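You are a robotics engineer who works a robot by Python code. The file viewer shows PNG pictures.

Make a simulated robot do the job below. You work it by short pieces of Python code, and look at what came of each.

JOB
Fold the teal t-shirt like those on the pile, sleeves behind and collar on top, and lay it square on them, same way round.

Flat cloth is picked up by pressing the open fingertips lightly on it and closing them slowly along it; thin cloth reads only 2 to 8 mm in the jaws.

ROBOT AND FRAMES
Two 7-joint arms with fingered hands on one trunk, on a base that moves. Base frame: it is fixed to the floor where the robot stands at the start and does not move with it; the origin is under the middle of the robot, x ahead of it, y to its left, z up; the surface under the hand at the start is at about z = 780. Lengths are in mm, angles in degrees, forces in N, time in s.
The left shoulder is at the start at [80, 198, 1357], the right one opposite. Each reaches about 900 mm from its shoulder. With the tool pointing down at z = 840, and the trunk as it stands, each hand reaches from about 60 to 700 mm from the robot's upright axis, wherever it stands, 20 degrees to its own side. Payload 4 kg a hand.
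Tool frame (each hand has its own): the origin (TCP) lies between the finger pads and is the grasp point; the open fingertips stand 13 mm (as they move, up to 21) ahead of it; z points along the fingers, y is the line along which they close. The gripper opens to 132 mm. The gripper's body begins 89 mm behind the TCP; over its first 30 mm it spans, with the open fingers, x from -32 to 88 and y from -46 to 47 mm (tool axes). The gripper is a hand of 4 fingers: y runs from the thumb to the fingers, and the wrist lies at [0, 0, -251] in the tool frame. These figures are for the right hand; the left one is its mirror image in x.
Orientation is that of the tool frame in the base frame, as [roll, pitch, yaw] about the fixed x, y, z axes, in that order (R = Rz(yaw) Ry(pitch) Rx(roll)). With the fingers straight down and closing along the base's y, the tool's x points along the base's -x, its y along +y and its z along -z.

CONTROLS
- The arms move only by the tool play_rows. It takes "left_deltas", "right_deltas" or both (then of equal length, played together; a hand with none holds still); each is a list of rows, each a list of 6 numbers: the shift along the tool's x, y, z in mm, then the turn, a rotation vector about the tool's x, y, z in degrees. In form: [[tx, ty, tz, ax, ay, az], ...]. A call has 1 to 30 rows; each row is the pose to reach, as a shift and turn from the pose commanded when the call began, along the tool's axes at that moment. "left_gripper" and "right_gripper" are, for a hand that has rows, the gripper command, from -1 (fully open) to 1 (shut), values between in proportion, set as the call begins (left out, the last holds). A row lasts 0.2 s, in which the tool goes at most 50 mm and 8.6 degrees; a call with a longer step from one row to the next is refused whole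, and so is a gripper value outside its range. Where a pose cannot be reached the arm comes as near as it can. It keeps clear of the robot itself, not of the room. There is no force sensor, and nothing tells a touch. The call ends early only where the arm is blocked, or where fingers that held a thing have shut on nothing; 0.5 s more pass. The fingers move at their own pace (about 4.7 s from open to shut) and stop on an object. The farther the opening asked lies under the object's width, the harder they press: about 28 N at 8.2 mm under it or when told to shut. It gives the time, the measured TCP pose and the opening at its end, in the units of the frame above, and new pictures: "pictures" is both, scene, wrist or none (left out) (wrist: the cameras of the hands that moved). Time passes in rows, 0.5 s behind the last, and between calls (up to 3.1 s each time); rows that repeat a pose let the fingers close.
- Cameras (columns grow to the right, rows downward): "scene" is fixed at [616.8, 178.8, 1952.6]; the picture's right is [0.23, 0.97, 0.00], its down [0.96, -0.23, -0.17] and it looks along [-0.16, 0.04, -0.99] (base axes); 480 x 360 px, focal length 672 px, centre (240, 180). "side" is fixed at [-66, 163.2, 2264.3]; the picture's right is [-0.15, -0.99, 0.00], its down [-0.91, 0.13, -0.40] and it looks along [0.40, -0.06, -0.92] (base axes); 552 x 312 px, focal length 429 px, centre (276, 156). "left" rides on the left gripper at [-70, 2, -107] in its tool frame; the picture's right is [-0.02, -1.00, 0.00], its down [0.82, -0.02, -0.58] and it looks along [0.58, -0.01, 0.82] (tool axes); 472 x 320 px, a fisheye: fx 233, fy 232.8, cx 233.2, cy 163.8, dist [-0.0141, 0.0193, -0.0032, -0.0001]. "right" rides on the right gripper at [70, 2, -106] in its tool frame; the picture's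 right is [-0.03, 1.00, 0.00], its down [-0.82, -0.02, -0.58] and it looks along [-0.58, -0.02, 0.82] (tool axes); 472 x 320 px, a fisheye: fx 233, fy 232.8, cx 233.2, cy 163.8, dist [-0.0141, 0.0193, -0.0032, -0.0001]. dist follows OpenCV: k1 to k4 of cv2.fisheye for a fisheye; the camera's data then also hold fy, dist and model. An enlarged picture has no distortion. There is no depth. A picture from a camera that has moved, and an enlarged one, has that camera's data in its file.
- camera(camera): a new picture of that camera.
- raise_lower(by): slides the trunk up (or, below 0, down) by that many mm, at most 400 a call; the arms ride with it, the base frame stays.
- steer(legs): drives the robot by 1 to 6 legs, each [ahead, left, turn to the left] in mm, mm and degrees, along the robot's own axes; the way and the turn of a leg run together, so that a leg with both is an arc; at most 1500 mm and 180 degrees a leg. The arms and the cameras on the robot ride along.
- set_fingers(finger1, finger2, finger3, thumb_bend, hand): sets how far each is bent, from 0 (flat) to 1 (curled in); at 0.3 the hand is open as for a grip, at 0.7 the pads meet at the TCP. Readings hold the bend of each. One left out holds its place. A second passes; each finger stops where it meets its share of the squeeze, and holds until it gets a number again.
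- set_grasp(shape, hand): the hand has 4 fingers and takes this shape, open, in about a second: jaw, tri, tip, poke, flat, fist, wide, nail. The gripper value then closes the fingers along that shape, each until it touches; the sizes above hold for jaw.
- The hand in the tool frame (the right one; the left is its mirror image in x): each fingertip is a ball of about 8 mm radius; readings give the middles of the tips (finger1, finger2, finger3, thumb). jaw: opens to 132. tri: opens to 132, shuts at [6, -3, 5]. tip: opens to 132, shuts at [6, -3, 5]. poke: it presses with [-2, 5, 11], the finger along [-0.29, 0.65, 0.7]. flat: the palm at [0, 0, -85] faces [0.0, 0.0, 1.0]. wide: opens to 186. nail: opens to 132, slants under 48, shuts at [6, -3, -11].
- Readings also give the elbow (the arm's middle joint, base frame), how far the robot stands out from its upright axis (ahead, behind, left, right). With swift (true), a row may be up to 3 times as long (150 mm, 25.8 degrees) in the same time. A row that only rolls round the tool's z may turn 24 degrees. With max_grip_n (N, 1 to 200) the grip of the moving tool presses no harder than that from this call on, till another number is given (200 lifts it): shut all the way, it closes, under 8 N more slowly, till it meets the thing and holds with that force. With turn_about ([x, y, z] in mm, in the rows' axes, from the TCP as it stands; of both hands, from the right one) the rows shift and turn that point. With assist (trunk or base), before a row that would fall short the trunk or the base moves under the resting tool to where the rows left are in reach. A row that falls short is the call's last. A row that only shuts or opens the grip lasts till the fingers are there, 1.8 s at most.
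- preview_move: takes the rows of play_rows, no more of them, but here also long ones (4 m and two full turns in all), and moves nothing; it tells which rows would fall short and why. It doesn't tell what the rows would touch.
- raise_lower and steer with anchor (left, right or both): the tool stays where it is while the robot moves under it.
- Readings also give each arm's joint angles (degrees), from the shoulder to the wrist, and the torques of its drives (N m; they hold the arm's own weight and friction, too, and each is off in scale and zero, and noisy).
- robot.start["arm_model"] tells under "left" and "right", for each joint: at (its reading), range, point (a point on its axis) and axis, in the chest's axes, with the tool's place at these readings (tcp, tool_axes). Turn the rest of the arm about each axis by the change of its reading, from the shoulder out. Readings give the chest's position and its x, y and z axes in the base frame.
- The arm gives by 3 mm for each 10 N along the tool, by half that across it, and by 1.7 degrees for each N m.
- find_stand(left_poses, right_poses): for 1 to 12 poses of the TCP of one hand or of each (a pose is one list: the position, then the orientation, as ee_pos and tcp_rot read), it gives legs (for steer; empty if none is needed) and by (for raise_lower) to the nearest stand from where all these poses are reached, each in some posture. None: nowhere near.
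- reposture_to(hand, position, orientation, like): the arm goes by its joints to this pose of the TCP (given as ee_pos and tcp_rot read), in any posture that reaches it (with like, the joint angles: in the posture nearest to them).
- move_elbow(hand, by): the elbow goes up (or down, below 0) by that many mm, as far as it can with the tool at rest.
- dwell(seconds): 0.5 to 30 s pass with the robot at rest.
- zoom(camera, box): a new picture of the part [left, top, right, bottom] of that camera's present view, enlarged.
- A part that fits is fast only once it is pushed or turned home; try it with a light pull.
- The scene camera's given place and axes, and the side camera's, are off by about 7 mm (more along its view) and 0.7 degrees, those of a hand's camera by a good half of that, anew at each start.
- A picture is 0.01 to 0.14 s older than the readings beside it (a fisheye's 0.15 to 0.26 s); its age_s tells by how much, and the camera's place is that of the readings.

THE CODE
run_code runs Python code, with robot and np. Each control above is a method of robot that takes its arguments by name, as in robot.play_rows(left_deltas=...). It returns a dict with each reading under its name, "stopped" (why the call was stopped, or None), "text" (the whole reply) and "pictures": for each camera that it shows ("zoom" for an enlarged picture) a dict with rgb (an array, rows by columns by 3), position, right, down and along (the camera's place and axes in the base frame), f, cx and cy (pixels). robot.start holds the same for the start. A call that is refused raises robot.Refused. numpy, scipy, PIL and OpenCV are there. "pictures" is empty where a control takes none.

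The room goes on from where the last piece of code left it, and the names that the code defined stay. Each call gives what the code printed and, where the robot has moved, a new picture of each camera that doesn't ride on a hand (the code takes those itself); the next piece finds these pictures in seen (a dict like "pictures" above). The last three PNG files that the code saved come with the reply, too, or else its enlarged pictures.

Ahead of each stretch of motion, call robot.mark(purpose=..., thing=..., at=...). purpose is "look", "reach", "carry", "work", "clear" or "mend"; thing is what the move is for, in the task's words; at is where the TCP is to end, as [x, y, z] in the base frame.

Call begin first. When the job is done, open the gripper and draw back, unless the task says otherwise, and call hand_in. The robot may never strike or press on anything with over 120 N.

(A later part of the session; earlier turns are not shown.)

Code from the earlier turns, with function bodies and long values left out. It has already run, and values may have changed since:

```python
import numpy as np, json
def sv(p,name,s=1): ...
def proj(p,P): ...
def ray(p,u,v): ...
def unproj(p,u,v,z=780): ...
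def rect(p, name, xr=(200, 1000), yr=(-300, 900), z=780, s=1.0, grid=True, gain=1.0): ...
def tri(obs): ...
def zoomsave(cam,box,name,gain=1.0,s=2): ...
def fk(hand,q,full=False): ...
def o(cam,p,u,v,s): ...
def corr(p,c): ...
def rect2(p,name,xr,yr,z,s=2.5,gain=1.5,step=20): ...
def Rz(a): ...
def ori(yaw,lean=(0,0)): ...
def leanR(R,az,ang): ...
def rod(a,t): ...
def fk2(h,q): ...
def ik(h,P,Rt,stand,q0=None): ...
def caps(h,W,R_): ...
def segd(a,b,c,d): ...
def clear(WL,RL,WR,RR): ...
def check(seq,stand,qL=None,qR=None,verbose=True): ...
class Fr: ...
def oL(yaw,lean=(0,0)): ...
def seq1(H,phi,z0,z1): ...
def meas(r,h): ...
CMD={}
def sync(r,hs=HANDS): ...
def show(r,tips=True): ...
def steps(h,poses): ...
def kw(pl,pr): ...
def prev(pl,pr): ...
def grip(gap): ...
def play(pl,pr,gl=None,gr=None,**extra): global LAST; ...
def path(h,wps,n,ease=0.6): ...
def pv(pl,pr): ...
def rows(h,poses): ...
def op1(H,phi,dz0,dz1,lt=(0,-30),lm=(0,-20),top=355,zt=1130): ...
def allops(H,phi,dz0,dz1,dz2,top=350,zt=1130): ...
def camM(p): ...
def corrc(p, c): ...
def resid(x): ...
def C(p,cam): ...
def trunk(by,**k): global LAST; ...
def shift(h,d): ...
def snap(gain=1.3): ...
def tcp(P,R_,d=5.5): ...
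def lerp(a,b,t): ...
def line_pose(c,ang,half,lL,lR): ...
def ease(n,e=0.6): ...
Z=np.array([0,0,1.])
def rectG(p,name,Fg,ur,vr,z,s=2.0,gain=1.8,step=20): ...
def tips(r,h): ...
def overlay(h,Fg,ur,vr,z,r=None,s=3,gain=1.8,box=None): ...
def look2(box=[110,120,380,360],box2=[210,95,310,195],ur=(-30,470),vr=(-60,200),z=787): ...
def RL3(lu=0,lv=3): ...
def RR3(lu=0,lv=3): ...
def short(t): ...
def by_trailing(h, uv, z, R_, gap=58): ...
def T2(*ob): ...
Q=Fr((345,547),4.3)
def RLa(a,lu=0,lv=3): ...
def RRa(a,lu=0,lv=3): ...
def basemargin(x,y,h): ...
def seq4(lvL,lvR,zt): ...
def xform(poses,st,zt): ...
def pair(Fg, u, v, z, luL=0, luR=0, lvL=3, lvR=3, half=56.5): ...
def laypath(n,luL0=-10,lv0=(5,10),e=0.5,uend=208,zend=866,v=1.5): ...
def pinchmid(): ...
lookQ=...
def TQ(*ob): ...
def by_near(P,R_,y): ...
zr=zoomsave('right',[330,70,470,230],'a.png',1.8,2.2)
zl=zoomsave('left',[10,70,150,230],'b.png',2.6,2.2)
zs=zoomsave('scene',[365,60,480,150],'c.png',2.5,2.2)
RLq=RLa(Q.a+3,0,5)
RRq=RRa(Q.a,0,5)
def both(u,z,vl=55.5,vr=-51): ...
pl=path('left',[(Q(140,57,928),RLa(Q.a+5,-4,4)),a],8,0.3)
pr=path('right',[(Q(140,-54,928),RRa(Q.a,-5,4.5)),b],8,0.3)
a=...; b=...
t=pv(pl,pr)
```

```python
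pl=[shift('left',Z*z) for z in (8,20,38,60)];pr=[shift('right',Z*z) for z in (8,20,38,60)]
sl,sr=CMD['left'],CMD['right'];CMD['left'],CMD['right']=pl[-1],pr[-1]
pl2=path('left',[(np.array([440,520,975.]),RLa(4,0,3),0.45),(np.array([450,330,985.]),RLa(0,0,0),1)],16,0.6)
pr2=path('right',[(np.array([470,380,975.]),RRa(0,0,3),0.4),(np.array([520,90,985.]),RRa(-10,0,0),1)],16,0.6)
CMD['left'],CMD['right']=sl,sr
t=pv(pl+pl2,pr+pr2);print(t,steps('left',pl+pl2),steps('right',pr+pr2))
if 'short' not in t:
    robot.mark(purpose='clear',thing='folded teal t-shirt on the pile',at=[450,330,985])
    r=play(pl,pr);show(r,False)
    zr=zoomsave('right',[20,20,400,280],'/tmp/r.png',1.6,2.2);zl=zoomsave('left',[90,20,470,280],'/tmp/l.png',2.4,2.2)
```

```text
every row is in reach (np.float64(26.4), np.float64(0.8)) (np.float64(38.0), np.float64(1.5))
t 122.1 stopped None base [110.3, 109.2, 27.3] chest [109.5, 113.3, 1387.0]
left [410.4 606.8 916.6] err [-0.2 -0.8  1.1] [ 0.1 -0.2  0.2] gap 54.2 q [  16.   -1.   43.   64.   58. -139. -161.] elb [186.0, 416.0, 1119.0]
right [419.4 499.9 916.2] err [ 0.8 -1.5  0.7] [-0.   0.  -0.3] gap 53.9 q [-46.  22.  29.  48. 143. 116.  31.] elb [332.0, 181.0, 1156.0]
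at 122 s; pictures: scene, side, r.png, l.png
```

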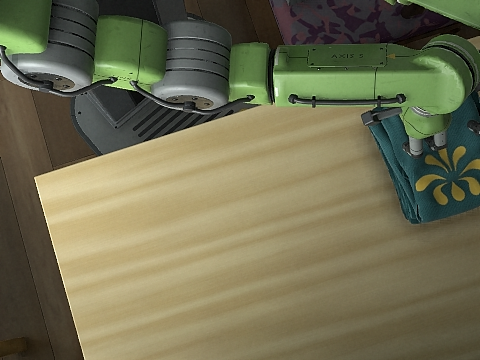

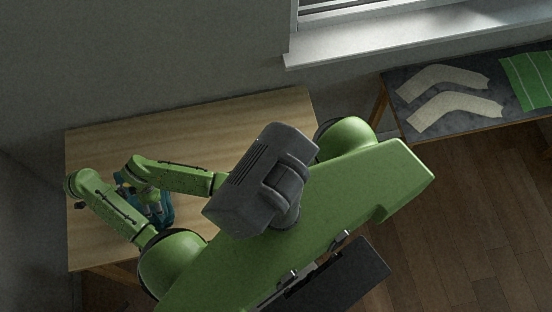

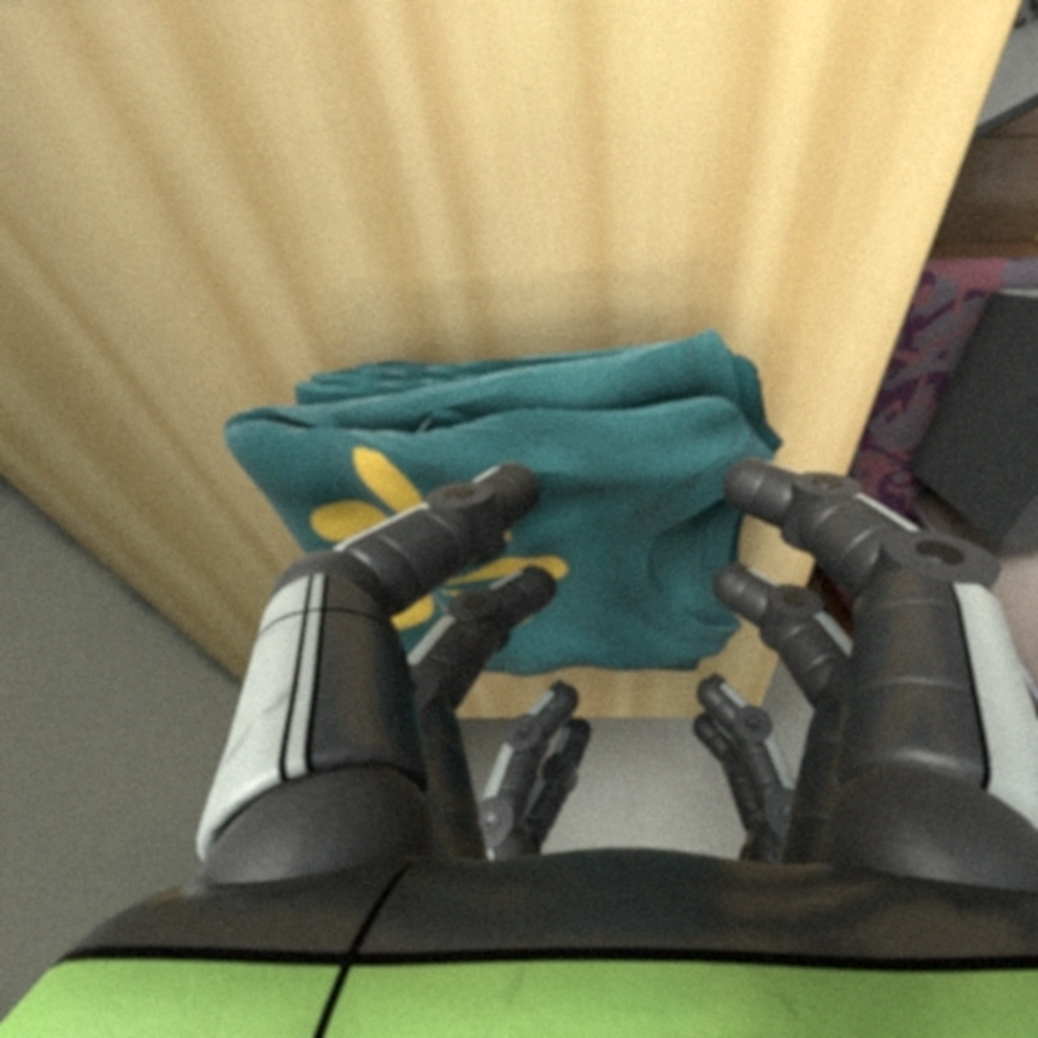

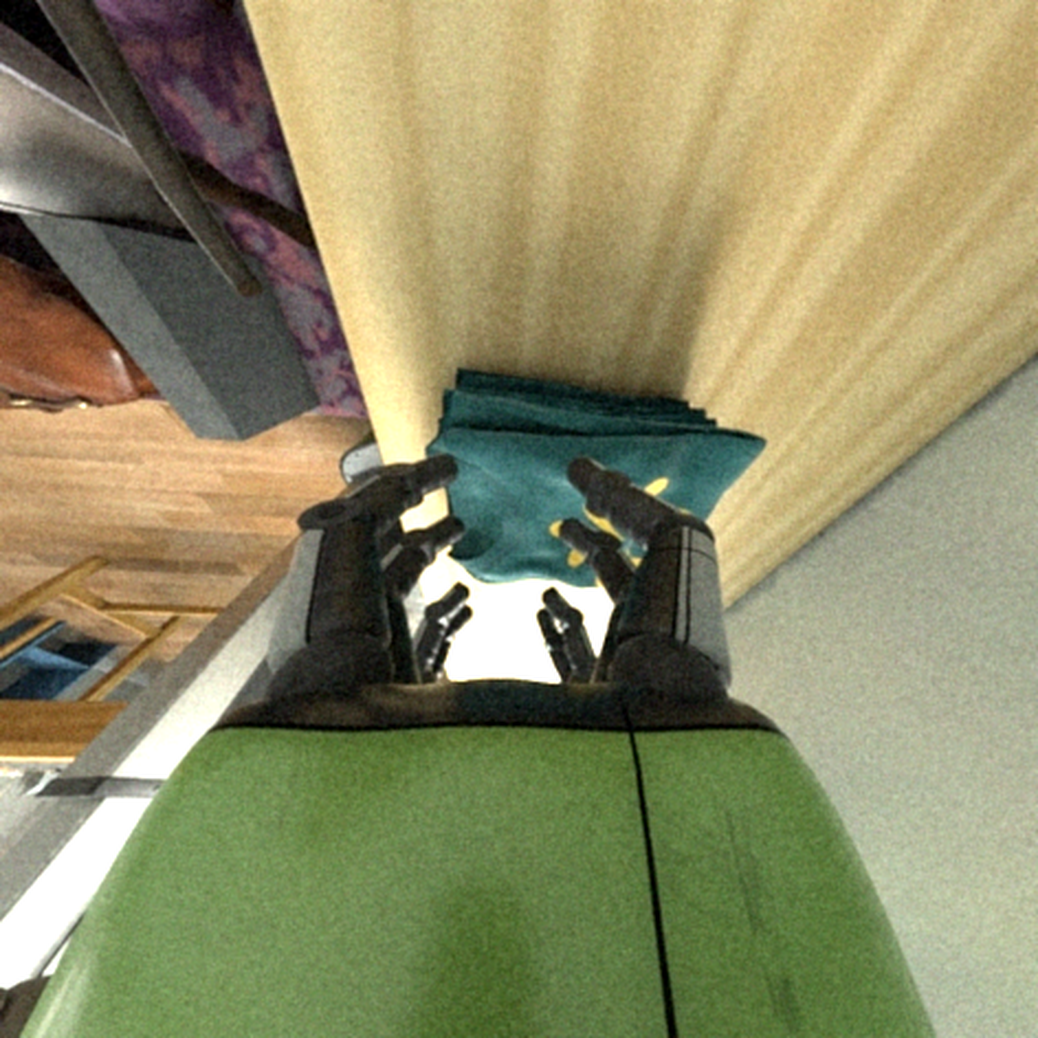

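```python
r=play(pl2,pr2,-1,-1);show(r,False)
lookQ(860)
zq3=zoomsave('side',[100,160,190,250],'a.png',1.8,2);zp3=zoomsave('scene',[340,55,480,240],'b.png',1.6,2.2)
```

```text
t 126.4 stopped None base [110.3, 109.2, 27.3] chest [109.3, 110.4, 1387.0]
left [450.6 328.6 985.2] err [ 0.6 -1.4  0.2] [0.1 0.1 0. ] gap 131.2 q [ -26.  -28.   75.   67.   61. -149. -120.] elb [155.0, 323.0, 1149.0]
right [519.9  88.5 985.2] err [-0.1 -1.5  0.2] [-0. -0.  0.] gap 130.5 q [  2. -51.  79.  85. 119. 149. -26.] elb [252.0, -37.0, 1150.0]
at 126 s; pictures: scene, side, c.png, a.png, b.png
```

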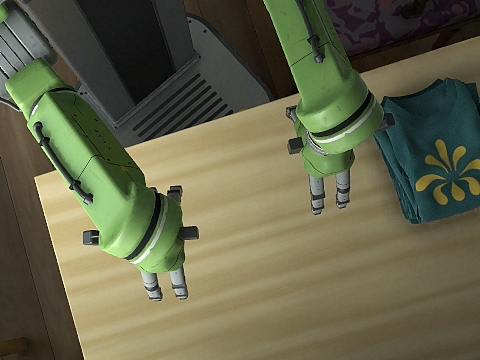

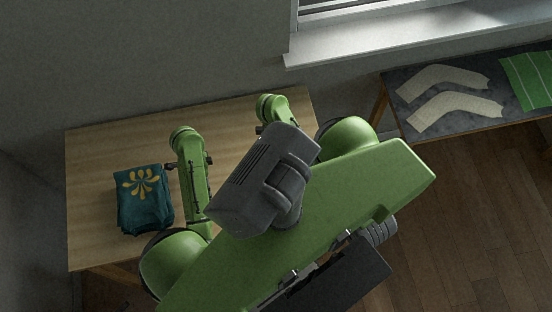

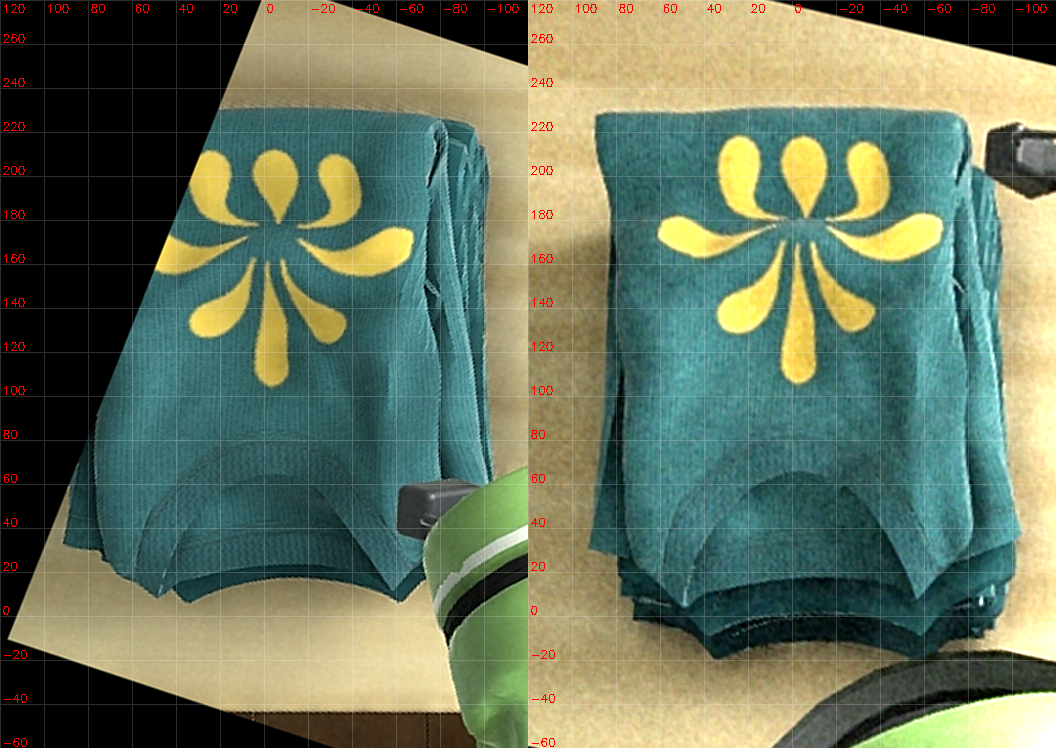

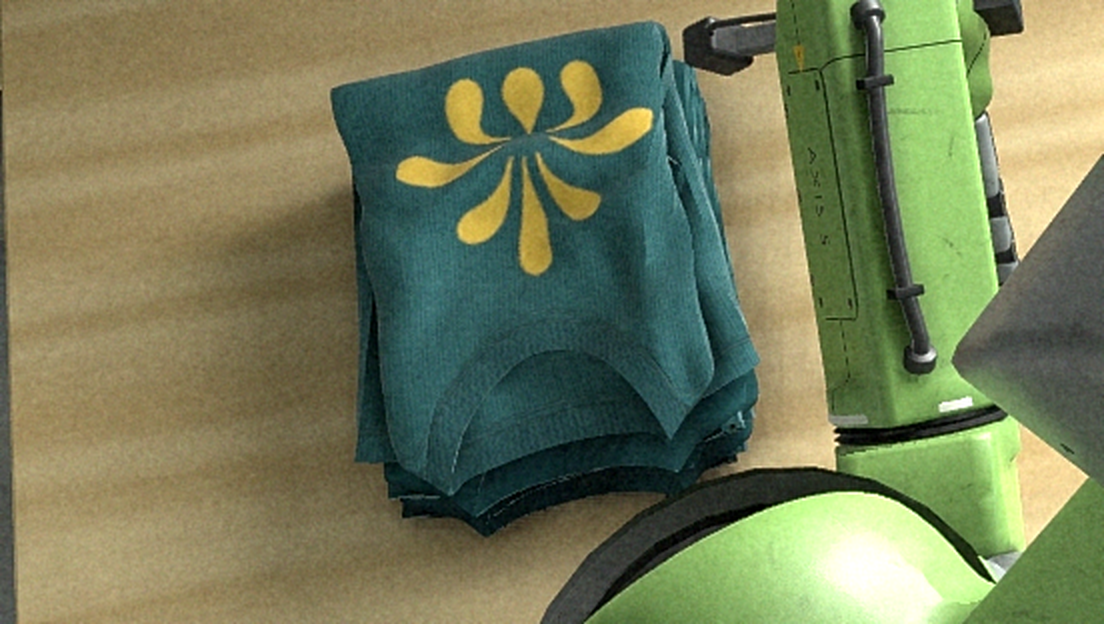

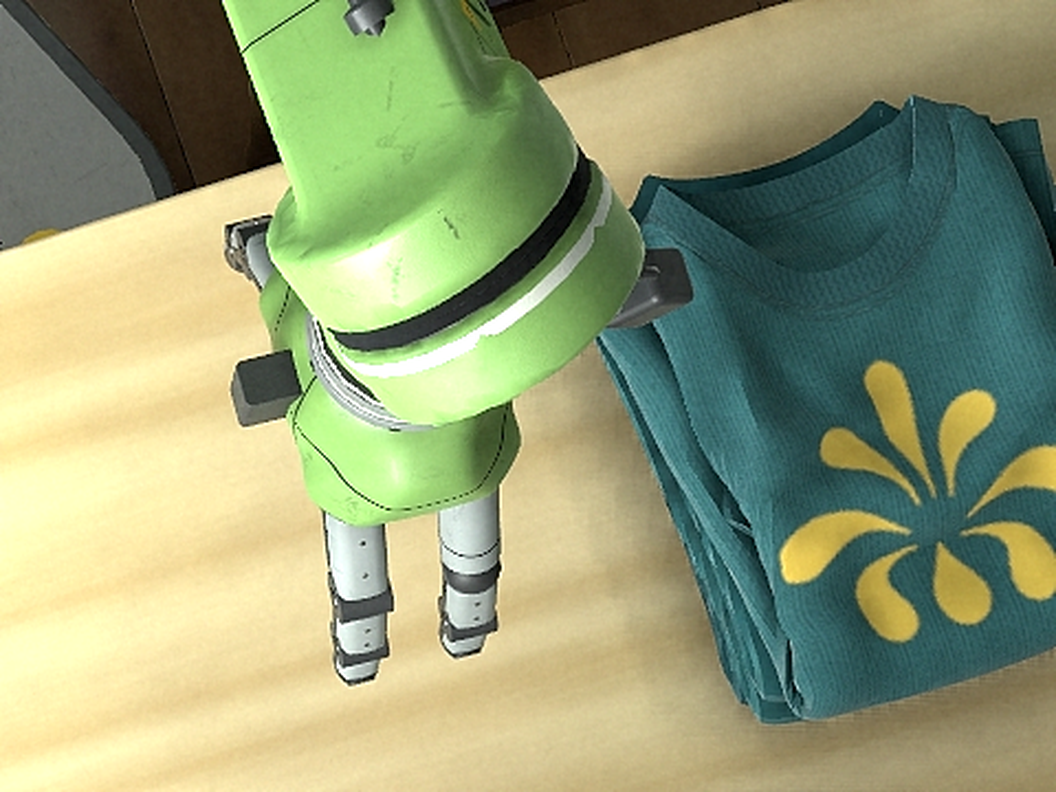

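Request:
hand_in()

```text
Handed in.
```

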